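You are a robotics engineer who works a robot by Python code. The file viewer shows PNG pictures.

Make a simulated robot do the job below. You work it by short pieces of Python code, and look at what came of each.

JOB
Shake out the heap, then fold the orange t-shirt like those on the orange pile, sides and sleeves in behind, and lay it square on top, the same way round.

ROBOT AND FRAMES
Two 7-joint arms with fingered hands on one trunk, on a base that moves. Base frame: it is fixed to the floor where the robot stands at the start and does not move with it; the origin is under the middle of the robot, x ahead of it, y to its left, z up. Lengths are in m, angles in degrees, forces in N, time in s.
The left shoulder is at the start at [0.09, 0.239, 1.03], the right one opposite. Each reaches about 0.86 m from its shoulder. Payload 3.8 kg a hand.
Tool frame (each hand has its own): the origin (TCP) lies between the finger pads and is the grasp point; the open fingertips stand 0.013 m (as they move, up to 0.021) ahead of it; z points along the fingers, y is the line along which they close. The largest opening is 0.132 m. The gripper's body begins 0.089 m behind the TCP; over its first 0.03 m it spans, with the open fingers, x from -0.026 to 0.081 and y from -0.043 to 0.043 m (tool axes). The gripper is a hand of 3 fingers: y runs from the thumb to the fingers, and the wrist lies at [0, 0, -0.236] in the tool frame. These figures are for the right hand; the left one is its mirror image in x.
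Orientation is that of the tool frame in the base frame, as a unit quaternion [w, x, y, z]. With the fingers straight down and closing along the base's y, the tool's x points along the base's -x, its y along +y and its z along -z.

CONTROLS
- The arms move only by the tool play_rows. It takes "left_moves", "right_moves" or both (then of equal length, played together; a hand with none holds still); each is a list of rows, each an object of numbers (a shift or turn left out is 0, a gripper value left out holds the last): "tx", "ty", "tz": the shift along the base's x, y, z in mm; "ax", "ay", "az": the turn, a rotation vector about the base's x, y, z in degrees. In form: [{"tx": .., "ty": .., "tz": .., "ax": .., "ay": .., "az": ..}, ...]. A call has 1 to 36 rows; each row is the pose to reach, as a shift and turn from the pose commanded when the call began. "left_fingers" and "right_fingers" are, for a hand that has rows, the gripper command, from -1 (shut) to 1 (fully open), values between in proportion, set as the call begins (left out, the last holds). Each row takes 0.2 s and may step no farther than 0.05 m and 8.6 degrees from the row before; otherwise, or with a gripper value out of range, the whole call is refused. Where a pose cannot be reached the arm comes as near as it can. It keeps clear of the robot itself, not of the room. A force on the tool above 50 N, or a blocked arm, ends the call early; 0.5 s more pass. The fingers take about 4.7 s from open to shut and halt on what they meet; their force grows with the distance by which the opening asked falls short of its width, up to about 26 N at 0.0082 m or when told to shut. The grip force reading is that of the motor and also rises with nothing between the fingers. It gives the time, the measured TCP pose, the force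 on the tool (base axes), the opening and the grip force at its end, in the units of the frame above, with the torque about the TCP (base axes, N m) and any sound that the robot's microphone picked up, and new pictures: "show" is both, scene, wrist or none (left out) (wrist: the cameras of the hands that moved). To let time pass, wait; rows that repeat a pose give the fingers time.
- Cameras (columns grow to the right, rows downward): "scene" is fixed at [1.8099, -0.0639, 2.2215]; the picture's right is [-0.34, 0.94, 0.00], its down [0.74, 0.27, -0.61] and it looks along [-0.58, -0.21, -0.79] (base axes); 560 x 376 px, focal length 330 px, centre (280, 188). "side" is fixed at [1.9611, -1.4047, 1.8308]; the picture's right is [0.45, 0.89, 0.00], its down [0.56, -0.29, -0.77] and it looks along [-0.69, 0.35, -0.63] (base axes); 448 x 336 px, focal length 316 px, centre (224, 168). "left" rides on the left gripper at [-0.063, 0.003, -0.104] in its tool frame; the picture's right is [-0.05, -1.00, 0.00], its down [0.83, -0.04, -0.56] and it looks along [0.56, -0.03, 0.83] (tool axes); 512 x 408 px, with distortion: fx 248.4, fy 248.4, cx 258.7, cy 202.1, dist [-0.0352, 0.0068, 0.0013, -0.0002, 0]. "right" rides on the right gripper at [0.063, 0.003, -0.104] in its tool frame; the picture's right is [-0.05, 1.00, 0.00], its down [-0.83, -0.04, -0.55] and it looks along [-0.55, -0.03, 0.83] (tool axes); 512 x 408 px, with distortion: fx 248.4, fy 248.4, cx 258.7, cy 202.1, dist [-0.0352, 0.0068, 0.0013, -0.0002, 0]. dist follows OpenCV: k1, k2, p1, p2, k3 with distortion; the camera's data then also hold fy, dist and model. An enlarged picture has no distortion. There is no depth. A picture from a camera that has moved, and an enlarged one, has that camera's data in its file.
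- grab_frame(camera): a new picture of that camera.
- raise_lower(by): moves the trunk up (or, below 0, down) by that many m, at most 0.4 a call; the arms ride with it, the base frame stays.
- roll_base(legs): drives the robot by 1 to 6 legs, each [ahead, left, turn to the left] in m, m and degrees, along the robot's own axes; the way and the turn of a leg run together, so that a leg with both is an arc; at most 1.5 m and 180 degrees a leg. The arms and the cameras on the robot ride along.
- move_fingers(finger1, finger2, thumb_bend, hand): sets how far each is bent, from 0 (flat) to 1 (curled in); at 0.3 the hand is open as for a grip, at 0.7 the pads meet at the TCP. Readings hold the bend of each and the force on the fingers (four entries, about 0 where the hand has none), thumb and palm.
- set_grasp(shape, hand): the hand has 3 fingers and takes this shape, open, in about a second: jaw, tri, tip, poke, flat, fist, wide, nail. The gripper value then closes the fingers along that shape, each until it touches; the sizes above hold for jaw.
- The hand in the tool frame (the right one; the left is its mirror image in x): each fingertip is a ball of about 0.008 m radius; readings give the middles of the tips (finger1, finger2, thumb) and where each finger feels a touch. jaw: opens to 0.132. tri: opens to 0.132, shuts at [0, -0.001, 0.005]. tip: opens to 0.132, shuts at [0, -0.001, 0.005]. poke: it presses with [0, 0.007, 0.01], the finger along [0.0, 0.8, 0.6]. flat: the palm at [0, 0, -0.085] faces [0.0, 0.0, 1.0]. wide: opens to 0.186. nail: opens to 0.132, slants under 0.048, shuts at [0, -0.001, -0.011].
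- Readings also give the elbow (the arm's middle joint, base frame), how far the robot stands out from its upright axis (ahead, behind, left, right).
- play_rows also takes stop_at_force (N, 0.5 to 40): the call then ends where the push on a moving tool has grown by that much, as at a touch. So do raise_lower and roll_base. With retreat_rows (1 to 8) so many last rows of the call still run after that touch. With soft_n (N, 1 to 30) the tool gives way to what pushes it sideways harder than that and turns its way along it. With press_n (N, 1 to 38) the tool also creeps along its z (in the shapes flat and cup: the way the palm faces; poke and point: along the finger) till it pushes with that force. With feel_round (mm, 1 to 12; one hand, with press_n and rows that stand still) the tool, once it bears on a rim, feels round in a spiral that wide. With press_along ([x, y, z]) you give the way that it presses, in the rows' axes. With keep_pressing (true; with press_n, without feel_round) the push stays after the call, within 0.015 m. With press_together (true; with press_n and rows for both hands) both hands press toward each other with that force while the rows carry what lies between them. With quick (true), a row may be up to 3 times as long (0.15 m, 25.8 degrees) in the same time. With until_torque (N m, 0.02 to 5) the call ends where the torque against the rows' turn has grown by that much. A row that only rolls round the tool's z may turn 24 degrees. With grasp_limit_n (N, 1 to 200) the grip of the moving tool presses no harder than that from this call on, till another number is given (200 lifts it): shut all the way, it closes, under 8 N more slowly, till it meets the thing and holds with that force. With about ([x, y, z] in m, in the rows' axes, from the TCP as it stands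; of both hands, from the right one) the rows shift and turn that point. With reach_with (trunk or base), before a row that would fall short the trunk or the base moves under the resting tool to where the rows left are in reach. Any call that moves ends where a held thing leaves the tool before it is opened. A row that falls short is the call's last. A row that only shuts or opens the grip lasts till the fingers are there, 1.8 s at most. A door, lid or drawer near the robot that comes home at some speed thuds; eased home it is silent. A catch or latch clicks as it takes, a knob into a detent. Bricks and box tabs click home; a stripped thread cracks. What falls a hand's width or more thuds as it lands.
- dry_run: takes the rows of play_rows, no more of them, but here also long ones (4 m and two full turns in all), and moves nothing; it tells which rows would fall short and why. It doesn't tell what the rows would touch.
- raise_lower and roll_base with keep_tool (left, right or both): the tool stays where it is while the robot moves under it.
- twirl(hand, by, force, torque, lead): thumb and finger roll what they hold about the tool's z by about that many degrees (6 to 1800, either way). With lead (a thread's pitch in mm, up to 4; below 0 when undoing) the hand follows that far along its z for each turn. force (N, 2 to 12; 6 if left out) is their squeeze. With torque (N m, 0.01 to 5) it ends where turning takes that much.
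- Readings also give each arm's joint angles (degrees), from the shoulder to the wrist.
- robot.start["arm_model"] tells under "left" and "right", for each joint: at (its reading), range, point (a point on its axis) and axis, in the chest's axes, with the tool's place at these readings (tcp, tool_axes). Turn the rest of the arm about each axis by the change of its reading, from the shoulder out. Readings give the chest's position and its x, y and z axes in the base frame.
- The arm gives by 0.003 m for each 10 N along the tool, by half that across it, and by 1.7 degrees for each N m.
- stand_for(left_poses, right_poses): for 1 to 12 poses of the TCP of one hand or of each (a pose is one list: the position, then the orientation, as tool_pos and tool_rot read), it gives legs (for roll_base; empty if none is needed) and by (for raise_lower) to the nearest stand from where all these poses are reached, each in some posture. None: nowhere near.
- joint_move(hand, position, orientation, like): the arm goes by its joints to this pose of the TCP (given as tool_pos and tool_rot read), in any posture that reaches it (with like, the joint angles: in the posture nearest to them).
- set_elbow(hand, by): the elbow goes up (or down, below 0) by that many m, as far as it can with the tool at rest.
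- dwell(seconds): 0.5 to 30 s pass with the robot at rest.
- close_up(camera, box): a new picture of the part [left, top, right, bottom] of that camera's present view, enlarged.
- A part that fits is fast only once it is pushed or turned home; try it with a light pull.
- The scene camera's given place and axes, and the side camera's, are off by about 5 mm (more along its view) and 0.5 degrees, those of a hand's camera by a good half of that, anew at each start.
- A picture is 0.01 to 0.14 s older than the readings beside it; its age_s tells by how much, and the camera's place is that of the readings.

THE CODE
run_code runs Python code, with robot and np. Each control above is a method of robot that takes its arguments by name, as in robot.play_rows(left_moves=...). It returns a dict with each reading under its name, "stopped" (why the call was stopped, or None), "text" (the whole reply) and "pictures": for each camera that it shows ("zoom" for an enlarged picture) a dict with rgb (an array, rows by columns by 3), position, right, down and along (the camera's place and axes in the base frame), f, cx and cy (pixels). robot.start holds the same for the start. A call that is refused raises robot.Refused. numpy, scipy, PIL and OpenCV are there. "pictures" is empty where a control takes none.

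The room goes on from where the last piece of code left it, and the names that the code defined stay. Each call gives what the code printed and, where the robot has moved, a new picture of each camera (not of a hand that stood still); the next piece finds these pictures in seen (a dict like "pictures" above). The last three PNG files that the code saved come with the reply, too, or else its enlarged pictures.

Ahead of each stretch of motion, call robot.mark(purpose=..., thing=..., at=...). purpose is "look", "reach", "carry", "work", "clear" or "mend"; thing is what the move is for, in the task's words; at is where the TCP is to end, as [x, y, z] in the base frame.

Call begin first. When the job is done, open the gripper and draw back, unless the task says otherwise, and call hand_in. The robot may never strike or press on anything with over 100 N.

Request:
begin()

```text
The code runs in /workdir/runs/start0.
clock: 0.0
left_tool_pos: [0.2946, 0.4458, 1.1202]
left_tool_rot: [-0.002, -0.001, 1.0, 0.0]
left_contact_force: [0.0, 0.0, 0.0]
left_ft_torque: [0.0, 0.0, 0.0]
left_opening: 0.1318
left_finger_force: 0.0
left_shape: jaw
left_bend: [0.3, 0.3, 0.3]
left_finger forces: [0.0, 0.1, 0.0, 0.0, 0.1, 0.0]
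left_fingertips: [[-0.0115, 0.0744, 0.0052], [0.0117, 0.0742, 0.0047], [0.0, -0.0751, 0.0044]]
left_joint angles: [74.2, 144.1, -23.8, 101.7, -42.3, 107.8, -80.9]
left_elbow: [0.0189, 0.469, 1.2459]
right_tool_pos: [0.3718, 0.0222, 1.1016]
right_tool_rot: [-0.001, -0.002, 1.0, -0.004]
right_contact_force: [0.0, 0.0, 0.0]
right_ft_torque: [0.0, 0.0, 0.0]
right_opening: 0.1318
right_finger_force: 0.1
right_shape: jaw
right_bend: [0.3, 0.3, 0.3]
right_finger forces: [0.1, 0.0, 0.0, 0.1, 0.1, 0.0]
right_fingertips: [[0.012, 0.0743, 0.0061], [-0.0116, 0.0741, 0.0046], [0.0001, -0.0748, 0.0049]]
right_joint angles: [155.7, 43.7, -74.1, 92.3, 129.0, -102.6, -1.4]
right_elbow: [0.343, -0.2619, 1.2581]
trunk travel left (down, up): [-0.338, 0.143]
robot x, y, heading: [-0.0016, -0.0011, -0.0]
stands out: [0.43, 0.28, 0.54, 0.32]
chest position: [0.0489, -0.0, 1.0377]
chest axes: [[0.8661, 0.0, -0.4998], [0.0, 1.0, 0.0], [0.4998, 0.0, 0.8661]]
at 0 s; pictures: scene, right, left, side
```

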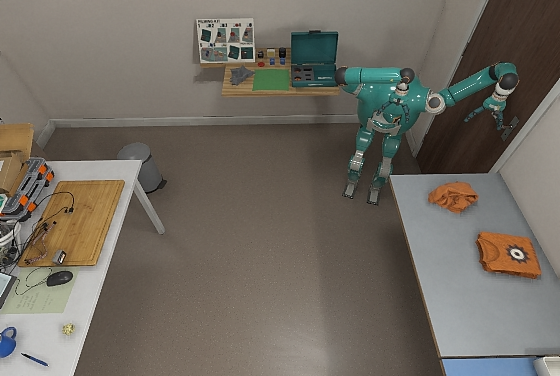

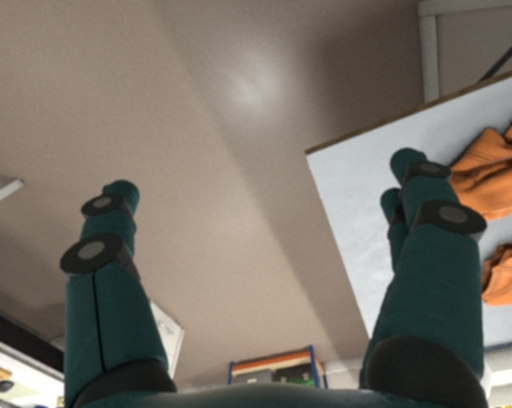

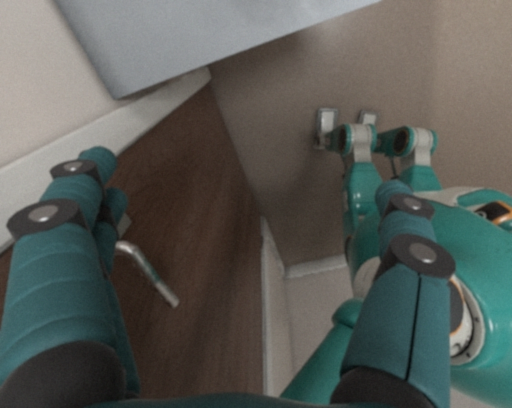

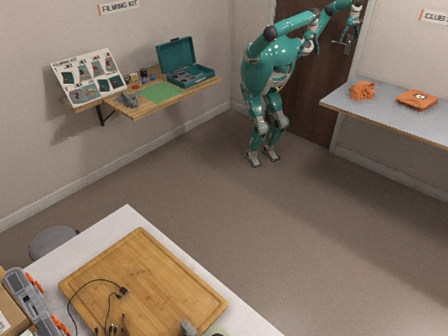

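```python
from PIL import Image
import cv2
print({k:(v if k not in('pictures',) else None) for k,v in robot.start.items() if k not in ('text',)})
for c,p in robot.start['pictures'].items():
    print(c,{k:v for k,v in p.items() if k!='rgb'})
z1=robot.close_up(camera='scene',box=[380,150,560,376])
z2=robot.close_up(camera='scene',box=[465,220,555,290])
z3=robot.close_up(camera='side',box=[310,50,448,155])
for i,z in enumerate([z1,z2,z3]):
    print({k:v for k,v in z['pictures']['zoom'].items() if k!='rgb'}, z['pictures']['zoom']['rgb'].shape)
```

```text
{'stopped': None, 'clock': 0.0, 'left_tool_pos': [0.2946, 0.4458, 1.1202], 'left_tool_rot': [-0.002, -0.001, 1.0, 0.0], 'left_contact_force': [0.0, 0.0, 0.0], 'left_ft_torque': [0.0, 0.0, 0.0], 'left_opening': 0.1318, 'left_finger_force': 0.0, 'left_shape': 'jaw', 'left_bend': [0.3, 0.3, 0.3], 'left_finger forces': [0.0, 0.1, 0.0, 0.0, 0.1, 0.0], 'left_fingertips': [[-0.0115, 0.0744, 0.0052], [0.0117, 0.0742, 0.0047], [0.0, -0.0751, 0.0044]], 'left_joint angles': [74.2, 144.1, -23.8, 101.7, -42.3, 107.8, -80.9], 'left_elbow': [0.0189, 0.469, 1.2459], 'right_tool_pos': [0.3718, 0.0222, 1.1016], 'right_tool_rot': [-0.001, -0.002, 1.0, -0.004], 'right_contact_force': [0.0, 0.0, 0.0], 'right_ft_torque': [0.0, 0.0, 0.0], 'right_opening': 0.1318, 'right_finger_force': 0.1, 'right_shape': 'jaw', 'right_bend': [0.3, 0.3, 0.3], 'right_finger forces': [0.1, 0.0, 0.0, 0.1, 0.1, 0.0], 'right_fingertips': [[0.012, 0.0743, 0.0061], [-0.0116, 0.0741, 0.0046], [0.0001, -0.0748, 0.0049]], 'right_joint angles': [155.7, 43.7, -74.1, 92.3, 129.0, -102.6, -1.4], 'right_elbow': [0.343, -0.2619, 1.2581], 'trunk travel left (down, up)': [-0.338, 0.143], 'robot x, y, heading': [-0.0016, -0.0011, -0.0], 'stands out': [0.43, 0.28, 0.54, 0.32], 'chest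 position': [0.0489, -0.0, 1.0377], 'chest axes': [[0.8661, 0.0, -0.4998], [0.0, 1.0, 0.0], [0.4998, 0.0, 0.8661]], 'pictures': None, 'arm_model': {'left': {'at': [74.22, 144.08, -23.78, 101.66, -42.3, 107.84, -80.92], 'range': [[-66.0, 170.0], [-23.0, 147.0], [-147.0, 147.0], [2.0, 144.0], [-164.0, 164.0], [-115.0, 115.0], [-172.0, 172.0]], 'point': [[0.02, 0.1739, 0.0], [0.0396, 0.2385, 0.0142], [-0.0162, 0.3078, 0.0521], [-0.1301, 0.4692, 0.1652], [-0.0802, 0.4759, 0.2513], [0.0542, 0.446, 0.3996], [0.0815, 0.4459, 0.3518]], 'axis': [[0.0, -0.9553, -0.2955], [0.2719, -0.2844, 0.9194], [0.5777, -0.7158, -0.3923], [0.5947, 0.6983, -0.3984], [-0.6643, 0.1477, -0.7327], [0.1352, 0.9879, 0.0766], [-0.4962, 0.0006, 0.8682]], 'slides': [False, False, False, False, False, False, False], 'tcp': [0.1715, 0.4458, 0.1944], 'tool_axes': [[-0.8682, -0.0024, -0.4962], [-0.0018, 1.0, -0.0017], [0.4962, -0.0006, -0.8682]]}, 'right': {'at': [155.69, 43.71, -74.13, 92.25, 128.96, -102.55, -1.42], 'range': [[-66.0, 170.0], [-23.0, 147.0], [-147.0, 147.0], [2.0, 144.0], [-164.0, 164.0], [-115.0, 115.0], [-172.0, 172.0]], 'point': [[0.02, -0.1739, 0.0], [0.0284, -0.2314, 0.0372], [0.064, -0.2493, 0.1254], [0.145, -0.2625, 0.3377], [0.1475, -0.1737, 0.3831], [0.13, 0.0241, 0.4217], [0.1574, 0.0237, 0.374]], 'axis': [[0.0, -0.9553, 0.2955], [0.9113, -0.1216, -0.3933], [0.3683, -0.1855, 0.911], [-0.9269, -0.1496, 0.3443], [-0.0868, 0.9777, 0.1911], [0.8668, -0.0204, 0.4982], [0.4982, -0.0085, -0.867]], 'slides': [False, False, False, False, False, False, False], 'tcp': [0.2477, 0.0221, 0.2168], 'tool_axes': [[-0.8671, -0.0043, -0.4981], [0.0005, 1.0, -0.0095], [0.4982, -0.0085, -0.867]]}}}
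scene {'position': array([ 1.8099, -0.0639,  2.2215]), 'right': array([-0.3377,  0.9413,  0.    ]), 'down': array([ 0.7429,  0.2665, -0.6141]), 'along': array([-0.578 , -0.2074, -0.7893]), 'f': 330.1, 'cx': 280.0, 'cy': 188.0, 'age_s': 0.085}
right {'position': array([0.3107, 0.0252, 1.206 ]), 'right': array([ 0.0464,  0.999 , -0.0058]), 'down': array([ 0.8323, -0.0355,  0.5533]), 'along': array([ 0.5524, -0.0305, -0.8329]), 'f': 248.4, 'cx': 258.7, 'cy': 202.1, 'fy': 248.4, 'dist': array([-0.0352,  0.0068,  0.0013, -0.0002,  0.    ]), 'model': 'radial', 'age_s': 0.081}
left {'position': array([0.3588, 0.4491, 1.2246]), 'right': array([ 0.0555, -0.9984, -0.0026]), 'down': array([-0.8278, -0.0475,  0.5591]), 'along': array([-0.5583, -0.0289, -0.8292]), 'f': 248.4, 'cx': 258.7, 'cy': 202.1, 'fy': 248.4, 'dist': array([-0.0352,  0.0068,  0.0013, -0.0002,  0.    ]), 'model': 'radial', 'age_s': 0.105}
side {'position': array([ 1.9611, -1.4047,  1.8308]), 'right': array([0.4538, 0.8911, 0.    ]), 'down': array([ 0.5649, -0.2877, -0.7734]), 'along': array([-0.6892,  0.351 , -0.6339]), 'f': 316.2, 'cx': 224.0, 'cy': 168.0, 'age_s': 0.094}
{'position': array([ 1.8099, -0.0639,  2.2215]), 'right': array([-0.3377,  0.9413,  0.    ]), 'down': array([ 0.7429,  0.2665, -0.6141]), 'along': array([-0.578 , -0.2074, -0.7893]), 'f': 549.2, 'cx': 94.2, 'cy': 63.2, 'age_s': 0.085} (376, 560, 3)
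{'position': array([ 1.8099, -0.0639,  2.2215]), 'right': array([-0.3377,  0.9413,  0.    ]), 'down': array([ 0.7429,  0.2665, -0.6141]), 'along': array([-0.578 , -0.2074, -0.7893]), 'f': 1773.2, 'cx': -944.0, 'cy': -171.9, 'age_s': 0.085} (376, 560, 3)
{'position': array([ 1.9611, -1.4047,  1.8308]), 'right': array([0.4538, 0.8911, 0.    ]), 'down': array([ 0.5649, -0.2877, -0.7734]), 'along': array([-0.6892,  0.351 , -0.6339]), 'f': 1011.8, 'cx': -268.8, 'cy': 377.6, 'age_s': 0.094} (336, 448, 3)
at 0 s; pictures: 002_zoom.png, 003_zoom.png, 004_zoom.png
```

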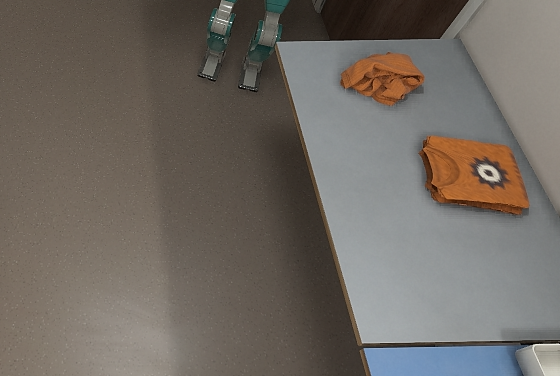

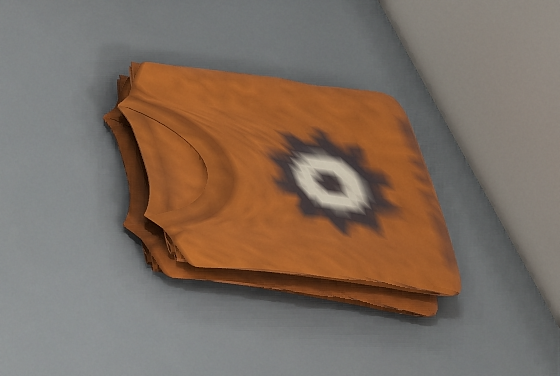

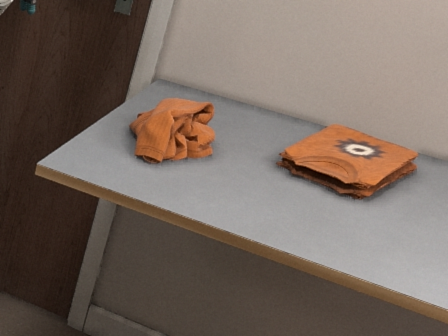

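```python
def ray(p,u,v):
    if 'dist' in p and p.get('dist') is not None:
        K=np.array([[p['f'],0,p['cx']],[0,p.get('fy',p['f']),p['cy']],[0,0,1]])
        q=cv2.undistortPoints(np.array([[[u,v]]],float),K,np.array(p['dist']))[0,0]
        x,y=q
    else:
        x=(u-p['cx'])/p['f']; y=(v-p['cy'])/p['f']
    d=np.array(p['along'])+x*np.array(p['right'])+y*np.array(p['down'])
    return np.array(p['position']),d/np.linalg.norm(d)
def onz(p,u,v,z):
    o,d=ray(p,u,v); return o+d*(z-o[2])/d[2]
def tri(*obs):
    A=np.zeros((3,3));b=np.zeros(3);R=[]
    for p,u,v in obs:
        o,d=ray(p,u,v);M=np.eye(3)-np.outer(d,d);A+=M;b+=M@o;R.append((o,M))
    X=np.linalg.solve(A,b)
    return X,[float(np.linalg.norm(M@(X-o))) for o,M in R]
def proj(p,X):
    X=np.atleast_2d(X)-p['position']
    x=X@p['right'];y=X@p['down'];z=X@p['along']
    x=x/z;y=y/z
    if p.get('dist') is not None:
        k1,k2,p1,p2,k3=p['dist'];r2=x*x+y*y
        f=1+k1*r2+k2*r2**2+k3*r2**3
        x,y=x*f+2*p1*x*y+p2*(r2+2*x*x), y*f+p1*(r2+2*y*y)+2*p2*x*y
    return np.stack([x*p['f']+p['cx'],y*p.get('fy',p['f'])+p['cy']],-1)
np.set_printoptions(precision=4,suppress=True)
a,b,c=[z['pictures']['zoom'] for z in (z1,z2,z3)]
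print(tri((a,276,42),(c,36,164)))
print(tri((a,459,39),(c,157,78)))
print('logo',tri((b,329,184),(c,358,149)))
print('pile corners',tri((b,460,293),(c,418,153)),tri((b,395,96),(c,333,125)))
z4=robot.close_up(camera='scene',box=[410,160,500,225])
z5=robot.close_up(camera='side',box=[335,70,395,115])
z6=robot.close_up(camera='side',box=[385,80,448,125])
```

```text
(array([0.4606, 0.113 , 0.7814]), [0.0016156871669188936, 0.0016156871669188166])
(array([0.2296, 0.7051, 0.7781]), [0.0006947188585093335, 0.0006947188585091664])
logo (array([0.7733, 0.7418, 0.8126]), [9.746985526779575e-05, 9.746985526795257e-05])
pile corners (array([0.848 , 0.8352, 0.8157]), [0.0004622707356263419, 0.00046227073562665413]) (array([0.6584, 0.8067, 0.8087]), [0.0023674311285128763, 0.0023674311285126893])
at 0 s; pictures: 005_zoom.png, 006_zoom.png, 007_zoom.png
```

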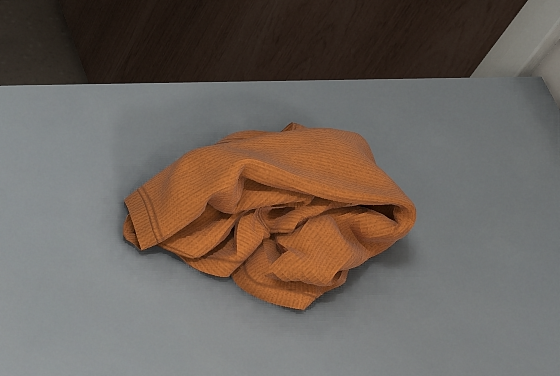

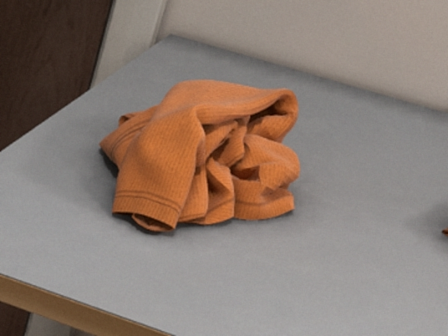

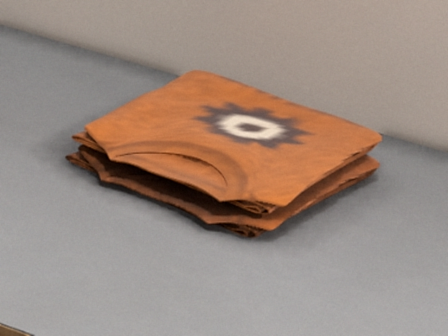

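```python
TZ=0.78
for nm,uv in dict(FL=(276,42),BL=(459,39),FR=(361,345),Bk=(559,213),R2=(520,342)).items():
    print(nm,onz(a,*uv,TZ))
FL=onz(a,276,42,TZ);FR=onz(a,361,345,TZ)
eu=(FR-FL);print(np.linalg.norm(eu));eu/=np.linalg.norm(eu);ev=np.array([-eu[1],eu[0],0]);ez=np.array([0,0,1.])
TH=np.degrees(np.arctan2(eu[1],eu[0]));print(TH)
O=FL.copy();O[2]=0
def W(u,v,z): return O+u*eu+v*ev+z*ez
def T(X): X=np.asarray(X)-O; return np.array([X@eu,X@ev,X[2]])
def ortho(p,u0,u1,v0,v1,z=TZ,res=0.001,grid=0.05,name=None):
    us=np.arange(u0,u1,res);vs=np.arange(v1,v0,-res)
    U,V=np.meshgrid(us,vs)
    X=O+U[...,None]*eu+V[...,None]*ev+z*ez
    q=proj(p,X.reshape(-1,3)).reshape(U.shape+(2,)).astype(np.float32)
    im=cv2.remap(np.ascontiguousarray(p['rgb']),q[...,0],q[...,1],cv2.INTER_CUBIC)
    if grid:
        ov=im.copy()
        for g in np.arange(np.ceil(u0/grid)*grid,u1,grid):
            x=int(round((g-u0)/res));cv2.line(ov,(x,0),(x,im.shape[0]),(255,255,255),1)
        for g in np.arange(np.ceil(v0/grid)*grid,v1,grid):
            y=int(round((v1-g)/res));cv2.line(ov,(0,y),(im.shape[1],y),(255,255,255),1)
        im=cv2.addWeighted(ov,0.25,im,0.75,0)
        for g in np.arange(np.ceil(u0/grid)*grid,u1,grid):
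            x=int(round((g-u0)/res));cv2.putText(im,'%d'%round(g*100),(x+2,12),0,0.4,(255,255,0),1)
        for g in np.arange(np.ceil(v0/grid)*grid,v1,grid):
            y=int(round((v1-g)/res));cv2.putText(im,'%d'%round(g*100),(2,y-2),0,0.4,(255,255,0),1)
    if name: Image.fromarray(im).save(name)
    return im
ortho(a,-0.1,1.4,-0.1,0.75,res=0.0013,grid=0.1,name='o1.png')
ortho(b,0.3,0.8,0.2,0.65,z=0.812,res=0.0006,name='o2.png')
print(T([0,0,0]))
for p in [(0.2946, 0.4458, 1.1202),(0.3718, 0.0222, 1.1016)]: print(T(p))
```

```text
FL [0.4571 0.1129 0.78  ]
BL [0.2307 0.7041 0.78  ]
FR [1.3389 0.4407 0.78  ]
Bk [0.8138 0.9334 0.78  ]
R2 [1.2041 0.7971 0.78  ]
0.9407170098594058
20.3943223359576
[-0.4678  0.0535  0.    ]
[-0.0363  0.3687  1.1202]
[-0.1116 -0.0553  1.1016]
at 0 s; pictures: o1.png, o2.png
```

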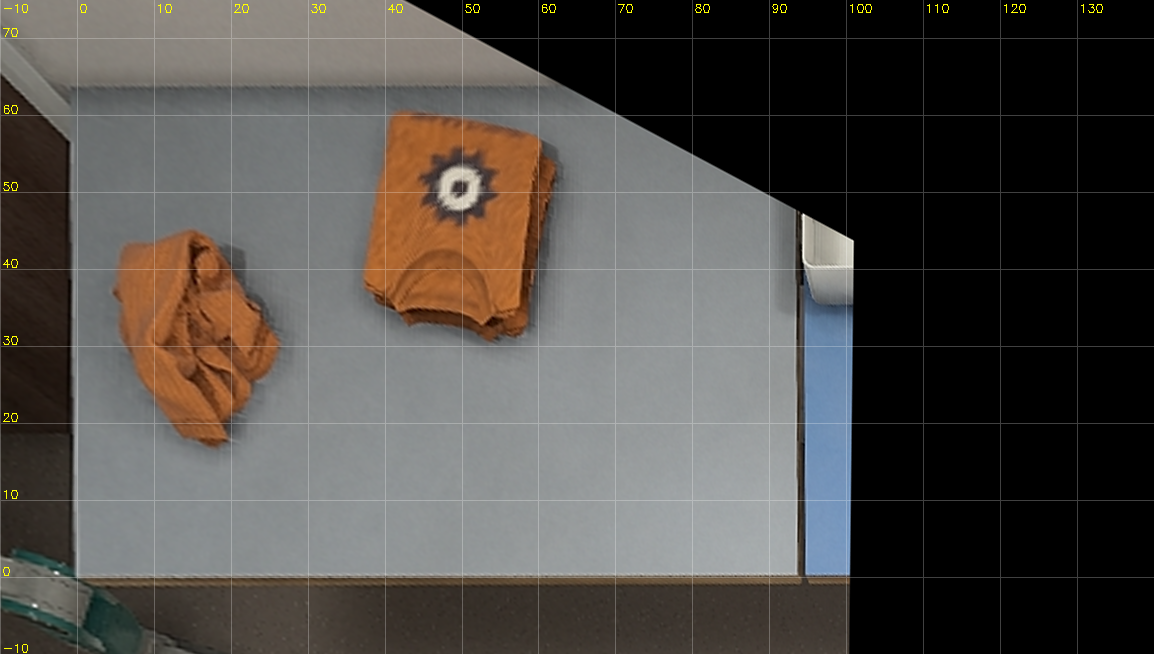

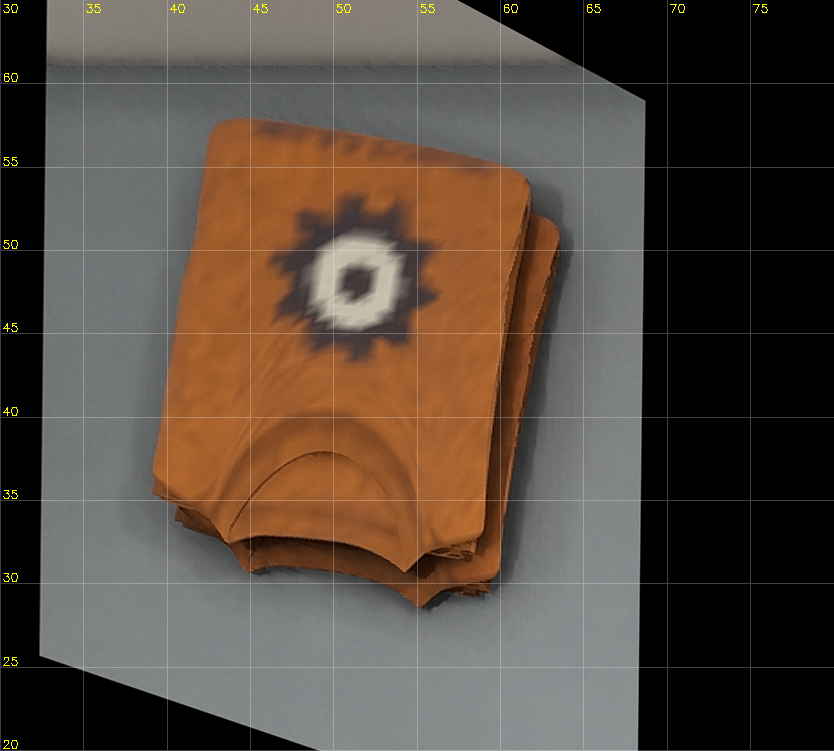

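```python
zr=robot.close_up(camera='side',box=[200,0,400,180])
zr2=robot.close_up(camera='scene',box=[320,40,540,220])
zr3=robot.close_up(camera='scene',box=[425,176,485,218])
print(robot.start['text'])
print([m for m in dir(robot) if not m.startswith('_')])
```

```text
clock: 0.0
left_tool_pos: [0.2946, 0.4458, 1.1202]
left_tool_rot: [-0.002, -0.001, 1.0, 0.0]
left_contact_force: [0.0, 0.0, 0.0]
left_ft_torque: [0.0, 0.0, 0.0]
left_opening: 0.1318
left_finger_force: 0.0
left_shape: jaw
left_bend: [0.3, 0.3, 0.3]
left_finger forces: [0.0, 0.1, 0.0, 0.0, 0.1, 0.0]
left_fingertips: [[-0.0115, 0.0744, 0.0052], [0.0117, 0.0742, 0.0047], [0.0, -0.0751, 0.0044]]
left_joint angles: [74.2, 144.1, -23.8, 101.7, -42.3, 107.8, -80.9]
left_elbow: [0.0189, 0.469, 1.2459]
right_tool_pos: [0.3718, 0.0222, 1.1016]
right_tool_rot: [-0.001, -0.002, 1.0, -0.004]
right_contact_force: [0.0, 0.0, 0.0]
right_ft_torque: [0.0, 0.0, 0.0]
right_opening: 0.1318
right_finger_force: 0.1
right_shape: jaw
right_bend: [0.3, 0.3, 0.3]
right_finger forces: [0.1, 0.0, 0.0, 0.1, 0.1, 0.0]
right_fingertips: [[0.012, 0.0743, 0.0061], [-0.0116, 0.0741, 0.0046], [0.0001, -0.0748, 0.0049]]
right_joint angles: [155.7, 43.7, -74.1, 92.3, 129.0, -102.6, -1.4]
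right_elbow: [0.343, -0.2619, 1.2581]
trunk travel left (down, up): [-0.338, 0.143]
robot x, y, heading: [-0.0016, -0.0011, -0.0]
stands out: [0.43, 0.28, 0.54, 0.32]
chest position: [0.0489, -0.0, 1.0377]
chest axes: [[0.8661, 0.0, -0.4998], [0.0, 1.0, 0.0], [0.4998, 0.0, 0.8661]]
['Refused', 'start']
at 0 s; pictures: 008_zoom.png, 009_zoom.png, 010_zoom.png
```

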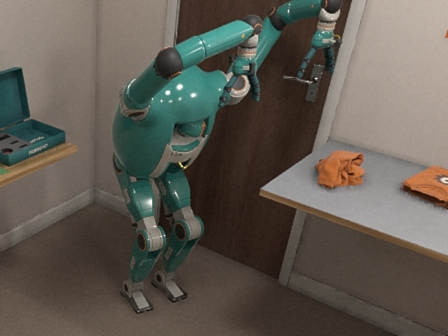

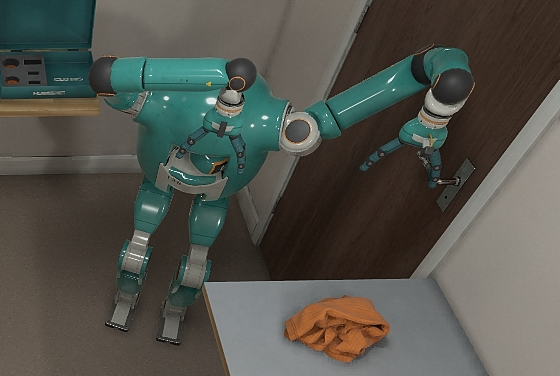

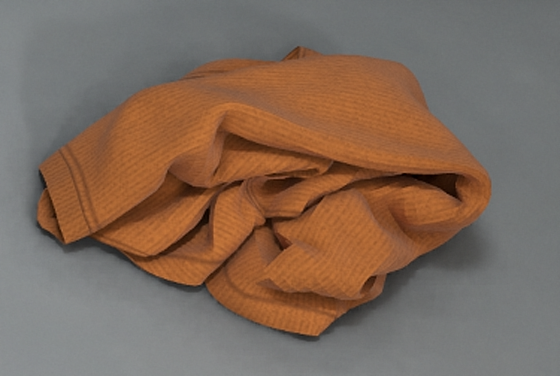

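```python
s=zr['pictures']['zoom'];sc=zr2['pictures']['zoom']
print('belly plate',tri((s,186,164),(sc,190,190)))
print('knee R',tri((s,155,240),(sc,133,260)),'knee L',tri((s,194,228),(sc,194,268)))
print('toe R',tri((s,147,311),(sc,116,328)))
print('door handle',tri((s,312,82),(sc,458,181)))
print('door handle T',T(tri((s,312,82),(sc,458,181))[0]))
from scipy.spatial.transform import Rotation as Rot
from scipy.optimize import least_squares
AM=robot.start['arm_model']
def fk(side,q):
    m=AM[side];R=np.eye(3);t=np.zeros(3);pts=[]
    for i in range(7):
        p=np.array(m['point'][i]);ax=np.array(m['axis'][i]);ax=ax/np.linalg.norm(ax)
        pts.append(R@p+t)
        Ri=Rot.from_rotvec(ax*np.radians(q[i]-m['at'][i])).as_matrix()
        t=R@(p-Ri@p)+t;R=R@Ri
    return R@np.array(m['tcp'])+t, R@np.array(m['tool_axes']).T, pts
def q2R(q): return Rot.from_quat([q[1],q[2],q[3],q[0]]).as_matrix()
def R2q(R):
    q=Rot.from_matrix(R).as_quat();return [float(q[3]),float(q[0]),float(q[1]),float(q[2])]
st=robot.start
C=np.array(st['chest axes']).T;cp=np.array(st['chest position'])
for sd in ('left','right'):
    p,R,pts=fk(sd,st[sd+'_joint angles'])
    print(sd,C@p+cp,R2q(C@R),C@pts[3]+cp, C@pts[1]+cp,C@pts[5]+cp)
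    print(np.linalg.norm(pts[3]-pts[1]),np.linalg.norm(pts[5]-pts[3]))
h1=z4['pictures']['zoom'];h2=z5['pictures']['zoom']
for nm,o1,o2 in [('cuff r',(142,249),(173,229)),('cuff l',(126,197),(113,211)),('hem',(305,309),(295,208)),('tip',(414,214),(297,105)),('bump',(243,170),(196,110))]:
    X,e=tri((h1,*o1),(h2,*o2));print(nm,T(X),e)
```

```text
belly plate (array([0.0957, 0.0245, 0.7609]), [0.014133343498218527, 0.014133343498218816])
knee R (array([ 0.094 , -0.0892,  0.4096]), [0.0042349676190883995, 0.004234967619088281]) knee L (array([0.0863, 0.1194, 0.4218]), [0.015604866423463778, 0.01560486642346355])
toe R (array([ 0.0746, -0.0845, -0.0169]), [0.0042011249025087315, 0.004201124902508615])
door handle (array([0.079 , 0.6697, 0.9888]), [0.005058713049138772, 0.005058713049138675])
door handle T [-0.1605  0.6537  0.9888]
left [0.2946 0.4458 1.1201] [-0.002224684437739487, -0.0014228878200993607, 0.9999965028831846, -0.0001427963752793632] [0.0188 0.4691 1.2459] [0.0903 0.2385 1.0302] [0.2956 0.4459 1.3565]
0.3237616133160803 0.2990787354527233
right [0.3713 0.022  1.1017] [-0.0011127643960806162, -0.0026356581429301086, 0.9999844557325616, -0.004785744958195235] [ 0.3432 -0.2624  1.2578] [ 0.0921 -0.2314  1.0557] [0.3719 0.0242 1.338 ]
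0.32382560333474714 0.299032701896895
cuff r [0.2067 0.175  0.7908] [0.0025205227346240997, 0.002520522734623916]
cuff l [0.1455 0.1791 0.7874] [0.00319258069438245, 0.0031925806943825883]
hem [0.271  0.3045 0.7863] [0.002622364804613973, 0.002622364804613901]
tip [0.2149 0.3954 0.8465] [0.006199488528268501, 0.006199488528268791]
bump [0.1765 0.2438 0.8745] [0.0007428850116237779, 0.0007428850116238318]
at 0 s; pictures: none, as the robot has not moved
```

```python
RT=np.stack([eu,ev,ez],1)   # table->base
def Rdown(ang,tilt=0,tiltdir=90):
    # tool y (thumb->fingers) along table angle ang; fingers lean by tilt toward table direction tiltdir
    y=np.array([np.cos(np.radians(ang)),np.sin(np.radians(ang)),0]);z=np.array([0,0,-1.]);x=np.cross(y,z)
    R=np.stack([x,y,z],1)
    d=np.array([np.cos(np.radians(tiltdir)),np.sin(np.radians(tiltdir)),0])
    ax=np.cross(z,d)
    return RT@Rot.from_rotvec(ax*np.radians(tilt)).as_matrix()@R
def pose(u,v,z,R): return [float(x) for x in W(u,v,z)]+R2q(R)
r=robot.stand_for(left_poses=[pose(0.15,0.25,0.8,Rdown(0)),pose(0.05,0.5,0.8,Rdown(0)),pose(0.4,0.5,0.82,Rdown(0))],right_poses=[pose(0.3,0.3,0.8,Rdown(180)),pose(0.6,0.5,0.82,Rdown(180)),pose(0.5,0.05,0.8,Rdown(180))])
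print(r['text'])
sp=robot.start['pictures']
print('shelf corner',tri((sp['scene'],223,94),(sp['side'],134,119)), tri((sp['scene'],338,94),(sp['side'],221,80)))
print('other table',onz(sp['scene'],141,161,0.75))
```

```text
legs: None
by: None
shelf corner (array([ 0.0899, -1.1126,  0.7724]), [0.003103272517658324, 0.0031032725176583275]) (array([-0.1831, -0.3404,  0.7772]), [0.0015073158821447565, 0.0015073158821447192])
other table [ 0.8212 -1.3094  0.75  ]
at 0 s; pictures: scene, side
```

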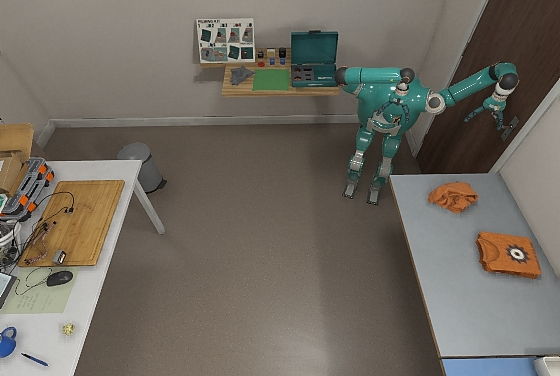

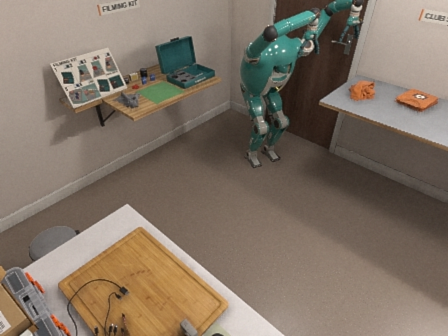

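```python
zl=robot.close_up(camera='left',box=[300,90,512,260])
for uv in [(470,186),(490,188),(510,196),(440,190)]:
    o,d=ray(sp['left'],*uv)
    print(uv,[ (o+d*(y-o[1])/d[1]).round(3) for y in (0.1,0.05,0.0)])
def ik(side,p,R,q0,w=0.002):
    rg=np.array(AM[side]['range'])
    def f(q):
        pp,RR,_=fk(side,q)
        return np.r_[(pp-p)*10,Rot.from_matrix(RR@R.T).as_rotvec(),w*np.radians(q-q0)]
    r=least_squares(f,np.clip(q0,rg[:,0]+1.1,rg[:,1]-1.1),bounds=(rg[:,0]+1,rg[:,1]-1),max_nfev=60)
    e=f(r.x);return r.x,np.linalg.norm(e[:3])/10,np.degrees(np.linalg.norm(e[3:6]))
```

```text
(470, 186) [array([0.182, 0.1  , 0.886]), array([0.156, 0.05 , 0.837]), array([0.131, 0.   , 0.789])]
(490, 188) [array([0.197, 0.1  , 0.917]), array([0.174, 0.05 , 0.873]), array([0.15 , 0.   , 0.829])]
(510, 196) [array([0.203, 0.1  , 0.948]), array([0.18 , 0.05 , 0.909]), array([ 0.158, -0.   ,  0.869])]
(440, 190) [array([0.143, 0.1  , 0.834]), array([0.112, 0.05 , 0.778]), array([0.081, 0.   , 0.723])]
at 0 s; pictures: 013_zoom.png
```

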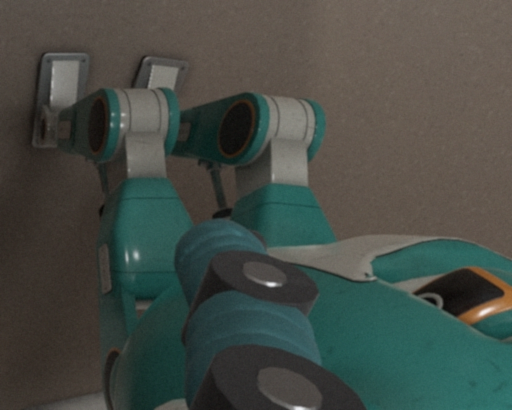

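```python
def twist(p0,h0,p1,h1):
    d=np.array(p1[:2])-np.array(p0[:2]);c_,s_=np.cos(np.radians(h0)),np.sin(np.radians(h0))
    d=np.array([c_*d[0]+s_*d[1],-s_*d[0]+c_*d[1]]);th=np.radians(h1-h0)
    if abs(th)>1e-6:
        V=np.array([[np.sin(th),-(1-np.cos(th))],[1-np.cos(th),np.sin(th)]])/th
        d=np.linalg.solve(V,d)
    return [float(d[0]),float(d[1]),float(h1-h0)]
g=W(0.25,-0.31,0);m=[0.33,-0.28]
legs=[twist([-0.0016,-0.0011],0,m,0),twist(m,0,g,TH+90)]
print(legs,g)
robot.mark(purpose='reach',thing='the heap (orange t-shirt)',at=[float(x) for x in W(0.22,0.15,1.10)])
r=robot.roll_base(legs=legs)
print(r['text'])
```

```text
[[0.3316, -0.27890000000000004, 0.0], [0.49691676071324625, -0.32542631880865086, 110.3943223359576]] [ 0.7995 -0.0905  0.    ]
clock: 7.4
left_tool_pos: [0.3105, 0.0535, 1.1205]
left_tool_rot: [0.001, 0.804, -0.595, 0.001]
left_contact_force: [-0.1, 0.2, 0.1]
left_ft_torque: [-0.05, -0.01, -0.01]
left_opening: 0.1318
left_finger_force: 0.0
left_shape: jaw
left_bend: [0.3, 0.3, 0.3]
left_finger forces: [0.0, 0.0, 0.0, 0.0, 0.1, 0.0]
left_fingertips: [[-0.0115, 0.0744, 0.0052], [0.0117, 0.0742, 0.0047], [0.0, -0.0751, 0.0044]]
left_joint angles: [74.3, 144.1, -23.8, 101.7, -42.3, 107.8, -80.9]
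left_elbow: [0.367, -0.218, 1.2459]
right_tool_pos: [0.6935, 0.2503, 1.1015]
right_tool_rot: [-0.002, 0.804, -0.594, 0.004]
right_contact_force: [0.2, -0.1, 0.1]
right_ft_torque: [0.03, 0.02, 0.01]
right_opening: 0.1318
right_finger_force: 0.1
right_shape: jaw
right_bend: [0.3, 0.3, 0.3]
right_finger forces: [0.0, 0.0, 0.0, 0.0, 0.1, 0.1]
right_fingertips: [[0.012, 0.0743, 0.0061], [-0.0116, 0.0741, 0.0046], [0.0001, -0.0748, 0.0049]]
right_joint angles: [155.7, 43.7, -74.1, 92.2, 129.0, -102.6, -1.4]
right_elbow: [0.9732, 0.305, 1.258]
trunk travel left (down, up): [-0.338, 0.143]
robot x, y, heading: [0.8208, -0.1003, 107.0]
stands out: [0.43, 0.28, 0.54, 0.32]
chest position: [0.8084, -0.0523, 1.0377]
chest axes: [[-0.2515, 0.8286, -0.5002], [-0.957, -0.29, 0.0007], [-0.1445, 0.4789, 0.8659]]
cut short: leg 2
at 7 s; pictures: scene, right, left, side
```

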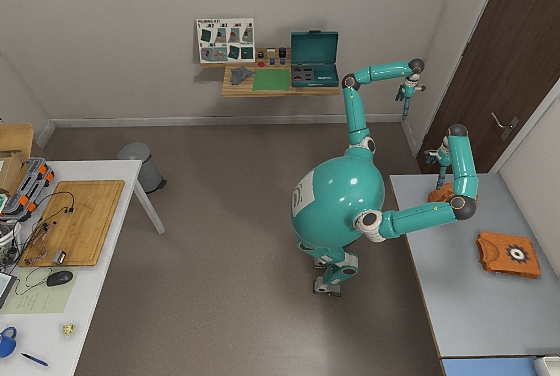

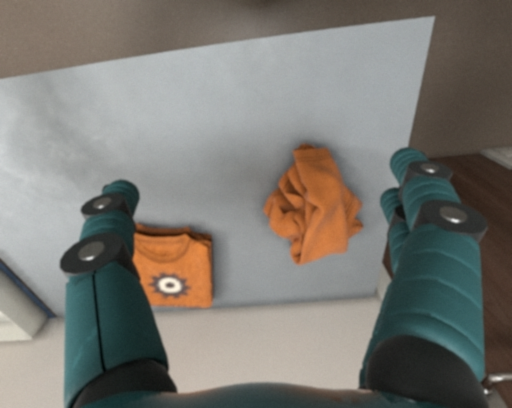

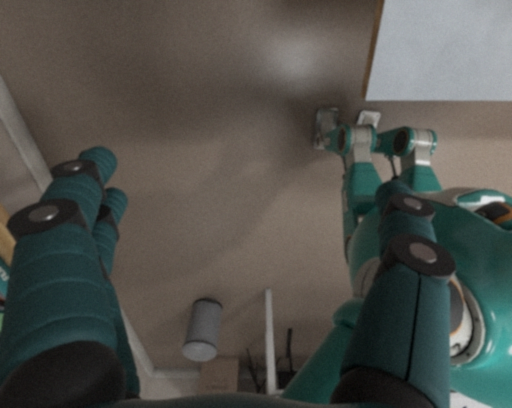

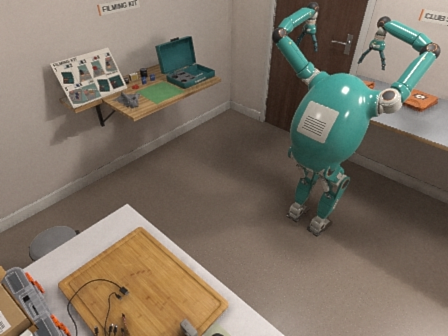

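```python
print({k:v for k,v in r.items() if k not in ('text','pictures') and not k.startswith(('left','right'))})
print(T([*r['robot x, y, heading'][:2],0]),T(r['left_tool_pos']),T(r['right_tool_pos']))
zz=robot.close_up(camera='right',box=[245,135,385,275]);hr=zz['pictures']['zoom']
Image.fromarray(hr['rgb']).resize((1024,816),Image.LANCZOS).save('h.png')
ortho(seen['right'],-0.1,1.0,-0.1,0.75,res=0.0013,grid=0.1,name='o1.png')
ortho(hr,0.0,0.35,0.1,0.5,z=0.84,res=0.0005,name='o2.png')
```

```text
{'stopped': None, 'clock': 7.4, 'trunk travel left (down, up)': [-0.338, 0.143], 'robot x, y, heading': [0.8208, -0.1003, 107.0], 'stands out': [0.43, 0.28, 0.54, 0.32], 'chest position': [0.8084, -0.0523, 1.0377], 'chest axes': [[-0.2515, 0.8286, -0.5002], [-0.957, -0.29, 0.0007], [-0.1445, 0.4789, 0.8659]], 'cut short': 'leg 2'}
[ 0.2666 -0.3266  0.    ] [-0.1582 -0.0046  1.1205] [0.2694 0.0464 1.1015]
at 7 s; pictures: h.png, o1.png, o2.png
```

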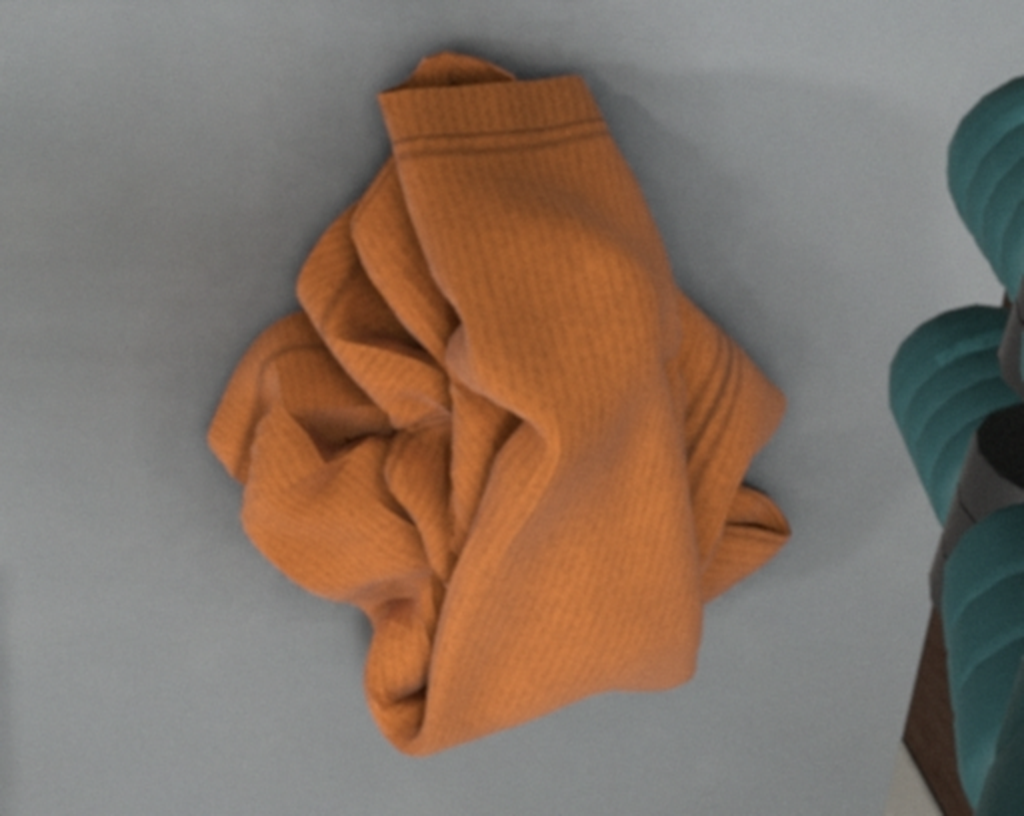

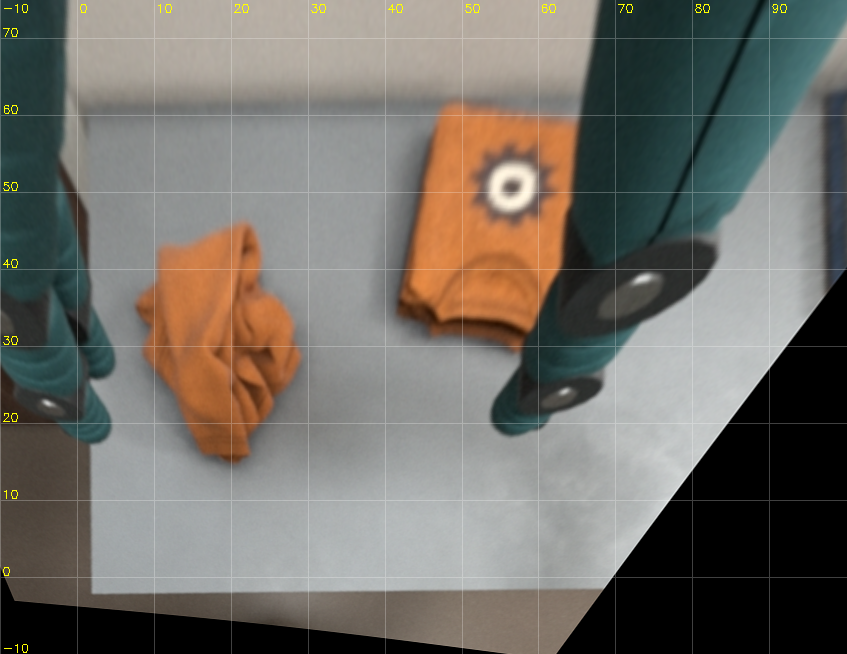

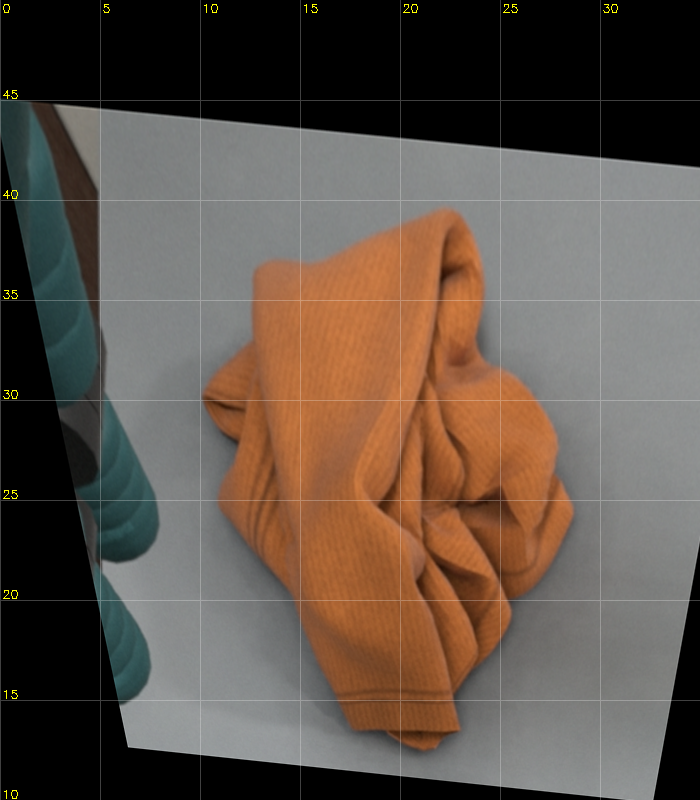

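```python
R1=seen['right'];L1=seen['left'];S1=seen['scene']
def crop(p,box,k=6,name='c.png',grid=10):
    l,t,r_,b_=box
    im=cv2.resize(np.ascontiguousarray(p['rgb'][t:b_,l:r_]),None,fx=k,fy=k,interpolation=cv2.INTER_CUBIC)
    for x in range((l//grid+1)*grid,r_,grid):
        X=int((x-l+0.5)*k);cv2.line(im,(X,0),(X,6),(255,255,0),1);cv2.putText(im,str(x),(X-10,18),0,0.35,(255,255,0),1)
    for y in range((t//grid+1)*grid,b_,grid):
        Y=int((y-t+0.5)*k);cv2.line(im,(0,Y),(6,Y),(255,255,0),1);cv2.putText(im,str(y),(8,Y+4),0,0.35,(255,255,0),1)
    if name: Image.fromarray(im).save(name)
    return im
X,e=tri((sp['right'],306.5,153.5),(R1,434,16.5));print(X,T(X),e)
X,e=tri((L1,365,100),(R1,434,16.5));print(X,T(X),e)
X,e=tri((L1,365,100),(R1,434,16.5),(sp['right'],306.5,153.5));print(X,T(X),e)
for z in (0.76,0.78,0.80): print(z,T(onz(sp['right'],306.5,153.5,z)),T(onz(R1,434,16.5,z)),T(onz(L1,365,100,z)),T(onz(a,276,42,z)),T(onz(sp['left'],116,98,z)))
zs=robot.close_up(camera='scene',box=[385,110,485,215])
S=zs['pictures']['zoom']
def tips(r,sd):
    R=q2R(r[sd+'_tool_rot']);return np.array(r[sd+'_tool_pos'])+np.array(r[sd+'_fingertips'])@R.T
im=S['rgb'].copy()
for q in np.r_[proj(S,tips(r,'right')),proj(S,tips(r,'left'))]: cv2.circle(im,(int(q[0]),int(q[1])),3,(255,0,0),-1)
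im2=sc['rgb'].copy()
for q in np.r_[proj(sc,tips(st,'right')),proj(sc,tips(st,'left'))]: cv2.circle(im2,(int(q[0]),int(q[1])),2,(255,0,0),-1)
Image.fromarray(np.hstack([im,im2])).resize((2240,752),Image.LANCZOS).save('c.png')
```

```text
[0.4869 0.1012 0.7877] [ 0.0238 -0.0213  0.7877] [0.0009741251480585439, 0.0009741251480585181]
[0.4866 0.0974 0.787 ] [ 0.0222 -0.0248  0.787 ] [0.004572238087431833, 0.004572238087431792]
[0.4867 0.0984 0.7883] [ 0.0227 -0.0239  0.7883] [0.005462716523866331, 0.0037769386243010406, 0.0017827833383222544]
0.76 [ 0.0366 -0.0217  0.76  ] [ 0.0079 -0.0206  0.76  ] [ 0.0325 -0.0348  0.76  ] [-0.0167  0.0088  0.76  ] [0.0155 0.6202 0.76  ]
0.78 [ 0.0274 -0.0221  0.78  ] [ 0.0194 -0.0204  0.78  ] [ 0.0244 -0.0308  0.78  ] [0.   0.   0.78] [0.0159 0.6085 0.78  ]
0.8 [ 0.0182 -0.0225  0.8   ] [ 0.0308 -0.0202  0.8   ] [ 0.0162 -0.0268  0.8   ] [ 0.0167 -0.0088  0.8   ] [0.0163 0.5969 0.8   ]
at 7 s; pictures: none, as the robot has not moved
```

View /workdir/runs/start0/c.png

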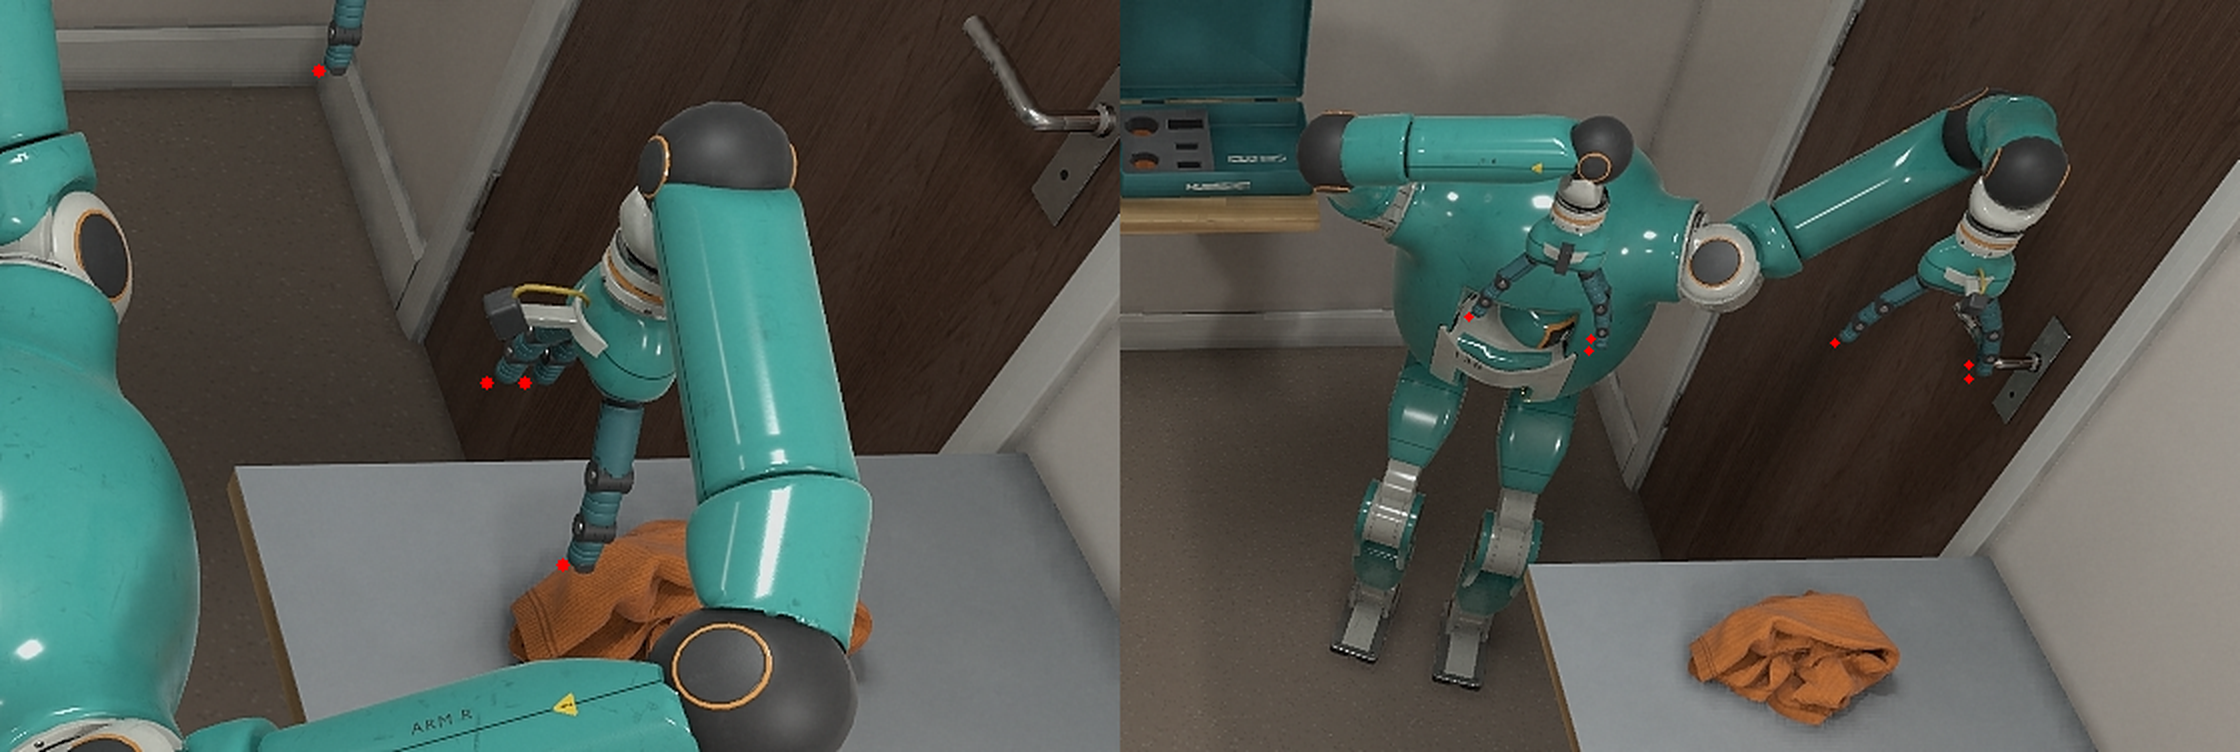

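```python
zp=robot.close_up(camera='right',box=[120,215,230,315]);PR=zp['pictures']['zoom']
def corr(p,x):
    q=dict(p);Rr=Rot.from_rotvec(x[:3]).as_matrix()
    for k in ('right','down','along'): q[k]=Rr@np.array(p[k])
    q['position']=np.array(p['position'])+x[3:6];return q
tr=tips(r,'right');tl=tips(r,'left');tr0=tips(st,'right');tl0=tips(st,'left')
known=[(S,tr[0],(507/2,376/2)),(S,tr[1],(545/2,376/2)),(S,tr[2],(583/2,563/2)),(S,tl[2],(338/2,66/2)),
       (sc,tr0[2],((1479-1120)/2,315/2)),(sc,tl0[2],((1845-1120)/2,338/2))]
feat={'FL':[('s',S,235/2,466/2),('d',c,36,164),('h',R1,434,16.5),('h',sp['right'],306.5,153.5),('h',L1,365,100)],
      'BL':[('s',a,459,39),('d',c,157,78),('h',sp['left'],116,98)],
      'logo':[('s',b,329,184),('d',c,358,149),('h',R1,170,285.5)],
      'hem':[('s',h1,142,249),('d',h2,173,229),('h',hr,381/2,94/2)],
      'hem2':[('s',h1,126,197),('d',h2,113,211),('h',hr,583/2,76/2)],
      'col':[('s',h1,305,309),('d',h2,295,208),('h',hr,208/2,440/2)]}
names=list(feat)
def res(x):
    xs,xd=x[:6],x[6:12];P=x[12:].reshape(-1,3);out=[xs[:3]/0.009,xs[3:]/0.006,xd[:3]/0.009,xd[3:]/0.006]
    def er(p,X,u,v,sg):
        o,d=ray(p,u,v);return np.cross(d,X-o)/sg
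    for p,X,uv in known: out.append(er(corr(p,xs),X,*uv,0.004))
    for n,X in zip(names,P):
        for k,p,u,v in feat[n]:
            out.append(er(corr(p,xs) if k=='s' else corr(p,xd) if k=='d' else p,X,u,v,0.004 if k=='h' else 0.002))
    return np.concatenate(out)
x0=np.r_[np.zeros(12),np.concatenate([tri(*[(p,u,v) for k,p,u,v in feat[n]])[0] for n in names])]
sol=least_squares(res,x0);XS,XD=sol.x[:6],sol.x[6:12]
print(np.degrees(XS[:3]),XS[3:],np.degrees(XD[:3]),XD[3:],np.abs(sol.fun).max())
PP=dict(zip(names,sol.x[12:].reshape(-1,3)));print(PP)
TZ=0.787
ac=corr(a,XS)
FL=onz(ac,276,42,TZ);FR=onz(ac,361,345,TZ);eu=(FR-FL);print(np.linalg.norm(eu));eu/=np.linalg.norm(eu);ev=np.array([-eu[1],eu[0],0])
TH=np.degrees(np.arctan2(eu[1],eu[0]));O=FL.copy();O[2]=0;RT=np.stack([eu,ev,ez],1);print(TH,O)
for n in names: print(n,T(PP[n]))
print(T([*r['robot x, y, heading'][:2],0]))
i1=ortho(ac,-0.05,0.75,-0.05,0.7,z=TZ,res=0.0013,grid=0.1);i2=ortho(R1,-0.05,0.75,-0.05,0.7,z=TZ,res=0.0013,grid=0.1)
Image.fromarray(np.hstack([i1,i2])).save('o1.png')
```

```text
[-0.2948 -0.2475  0.1331] [ 0.0025 -0.0021  0.0021] [ 0.0119  0.0832 -0.2267] [-0.0009 -0.0004  0.0016] 1.4998320737663815
{'FL': array([0.4847, 0.0992, 0.7972]), 'BL': array([0.265 , 0.6774, 0.7985]), 'logo': array([0.7966, 0.7166, 0.8301]), 'hem': array([0.6153, 0.3299, 0.8086]), 'hem2': array([0.5583, 0.3121, 0.8058]), 'col': array([0.6314, 0.4703, 0.8047])}
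0.932818695800823
20.58378583789556 [0.4763 0.0989 0.    ]
FL [ 0.008  -0.0028  0.7972]
BL [0.0056 0.6158 0.7985]
logo [0.517  0.4656 0.8301]
hem [0.2114 0.1673 0.8086]
hem2 [0.1518 0.1707 0.8058]
col [0.2758 0.293  0.8047]
[ 0.2525 -0.3077  0.    ]
at 7 s; pictures: o1.png
```

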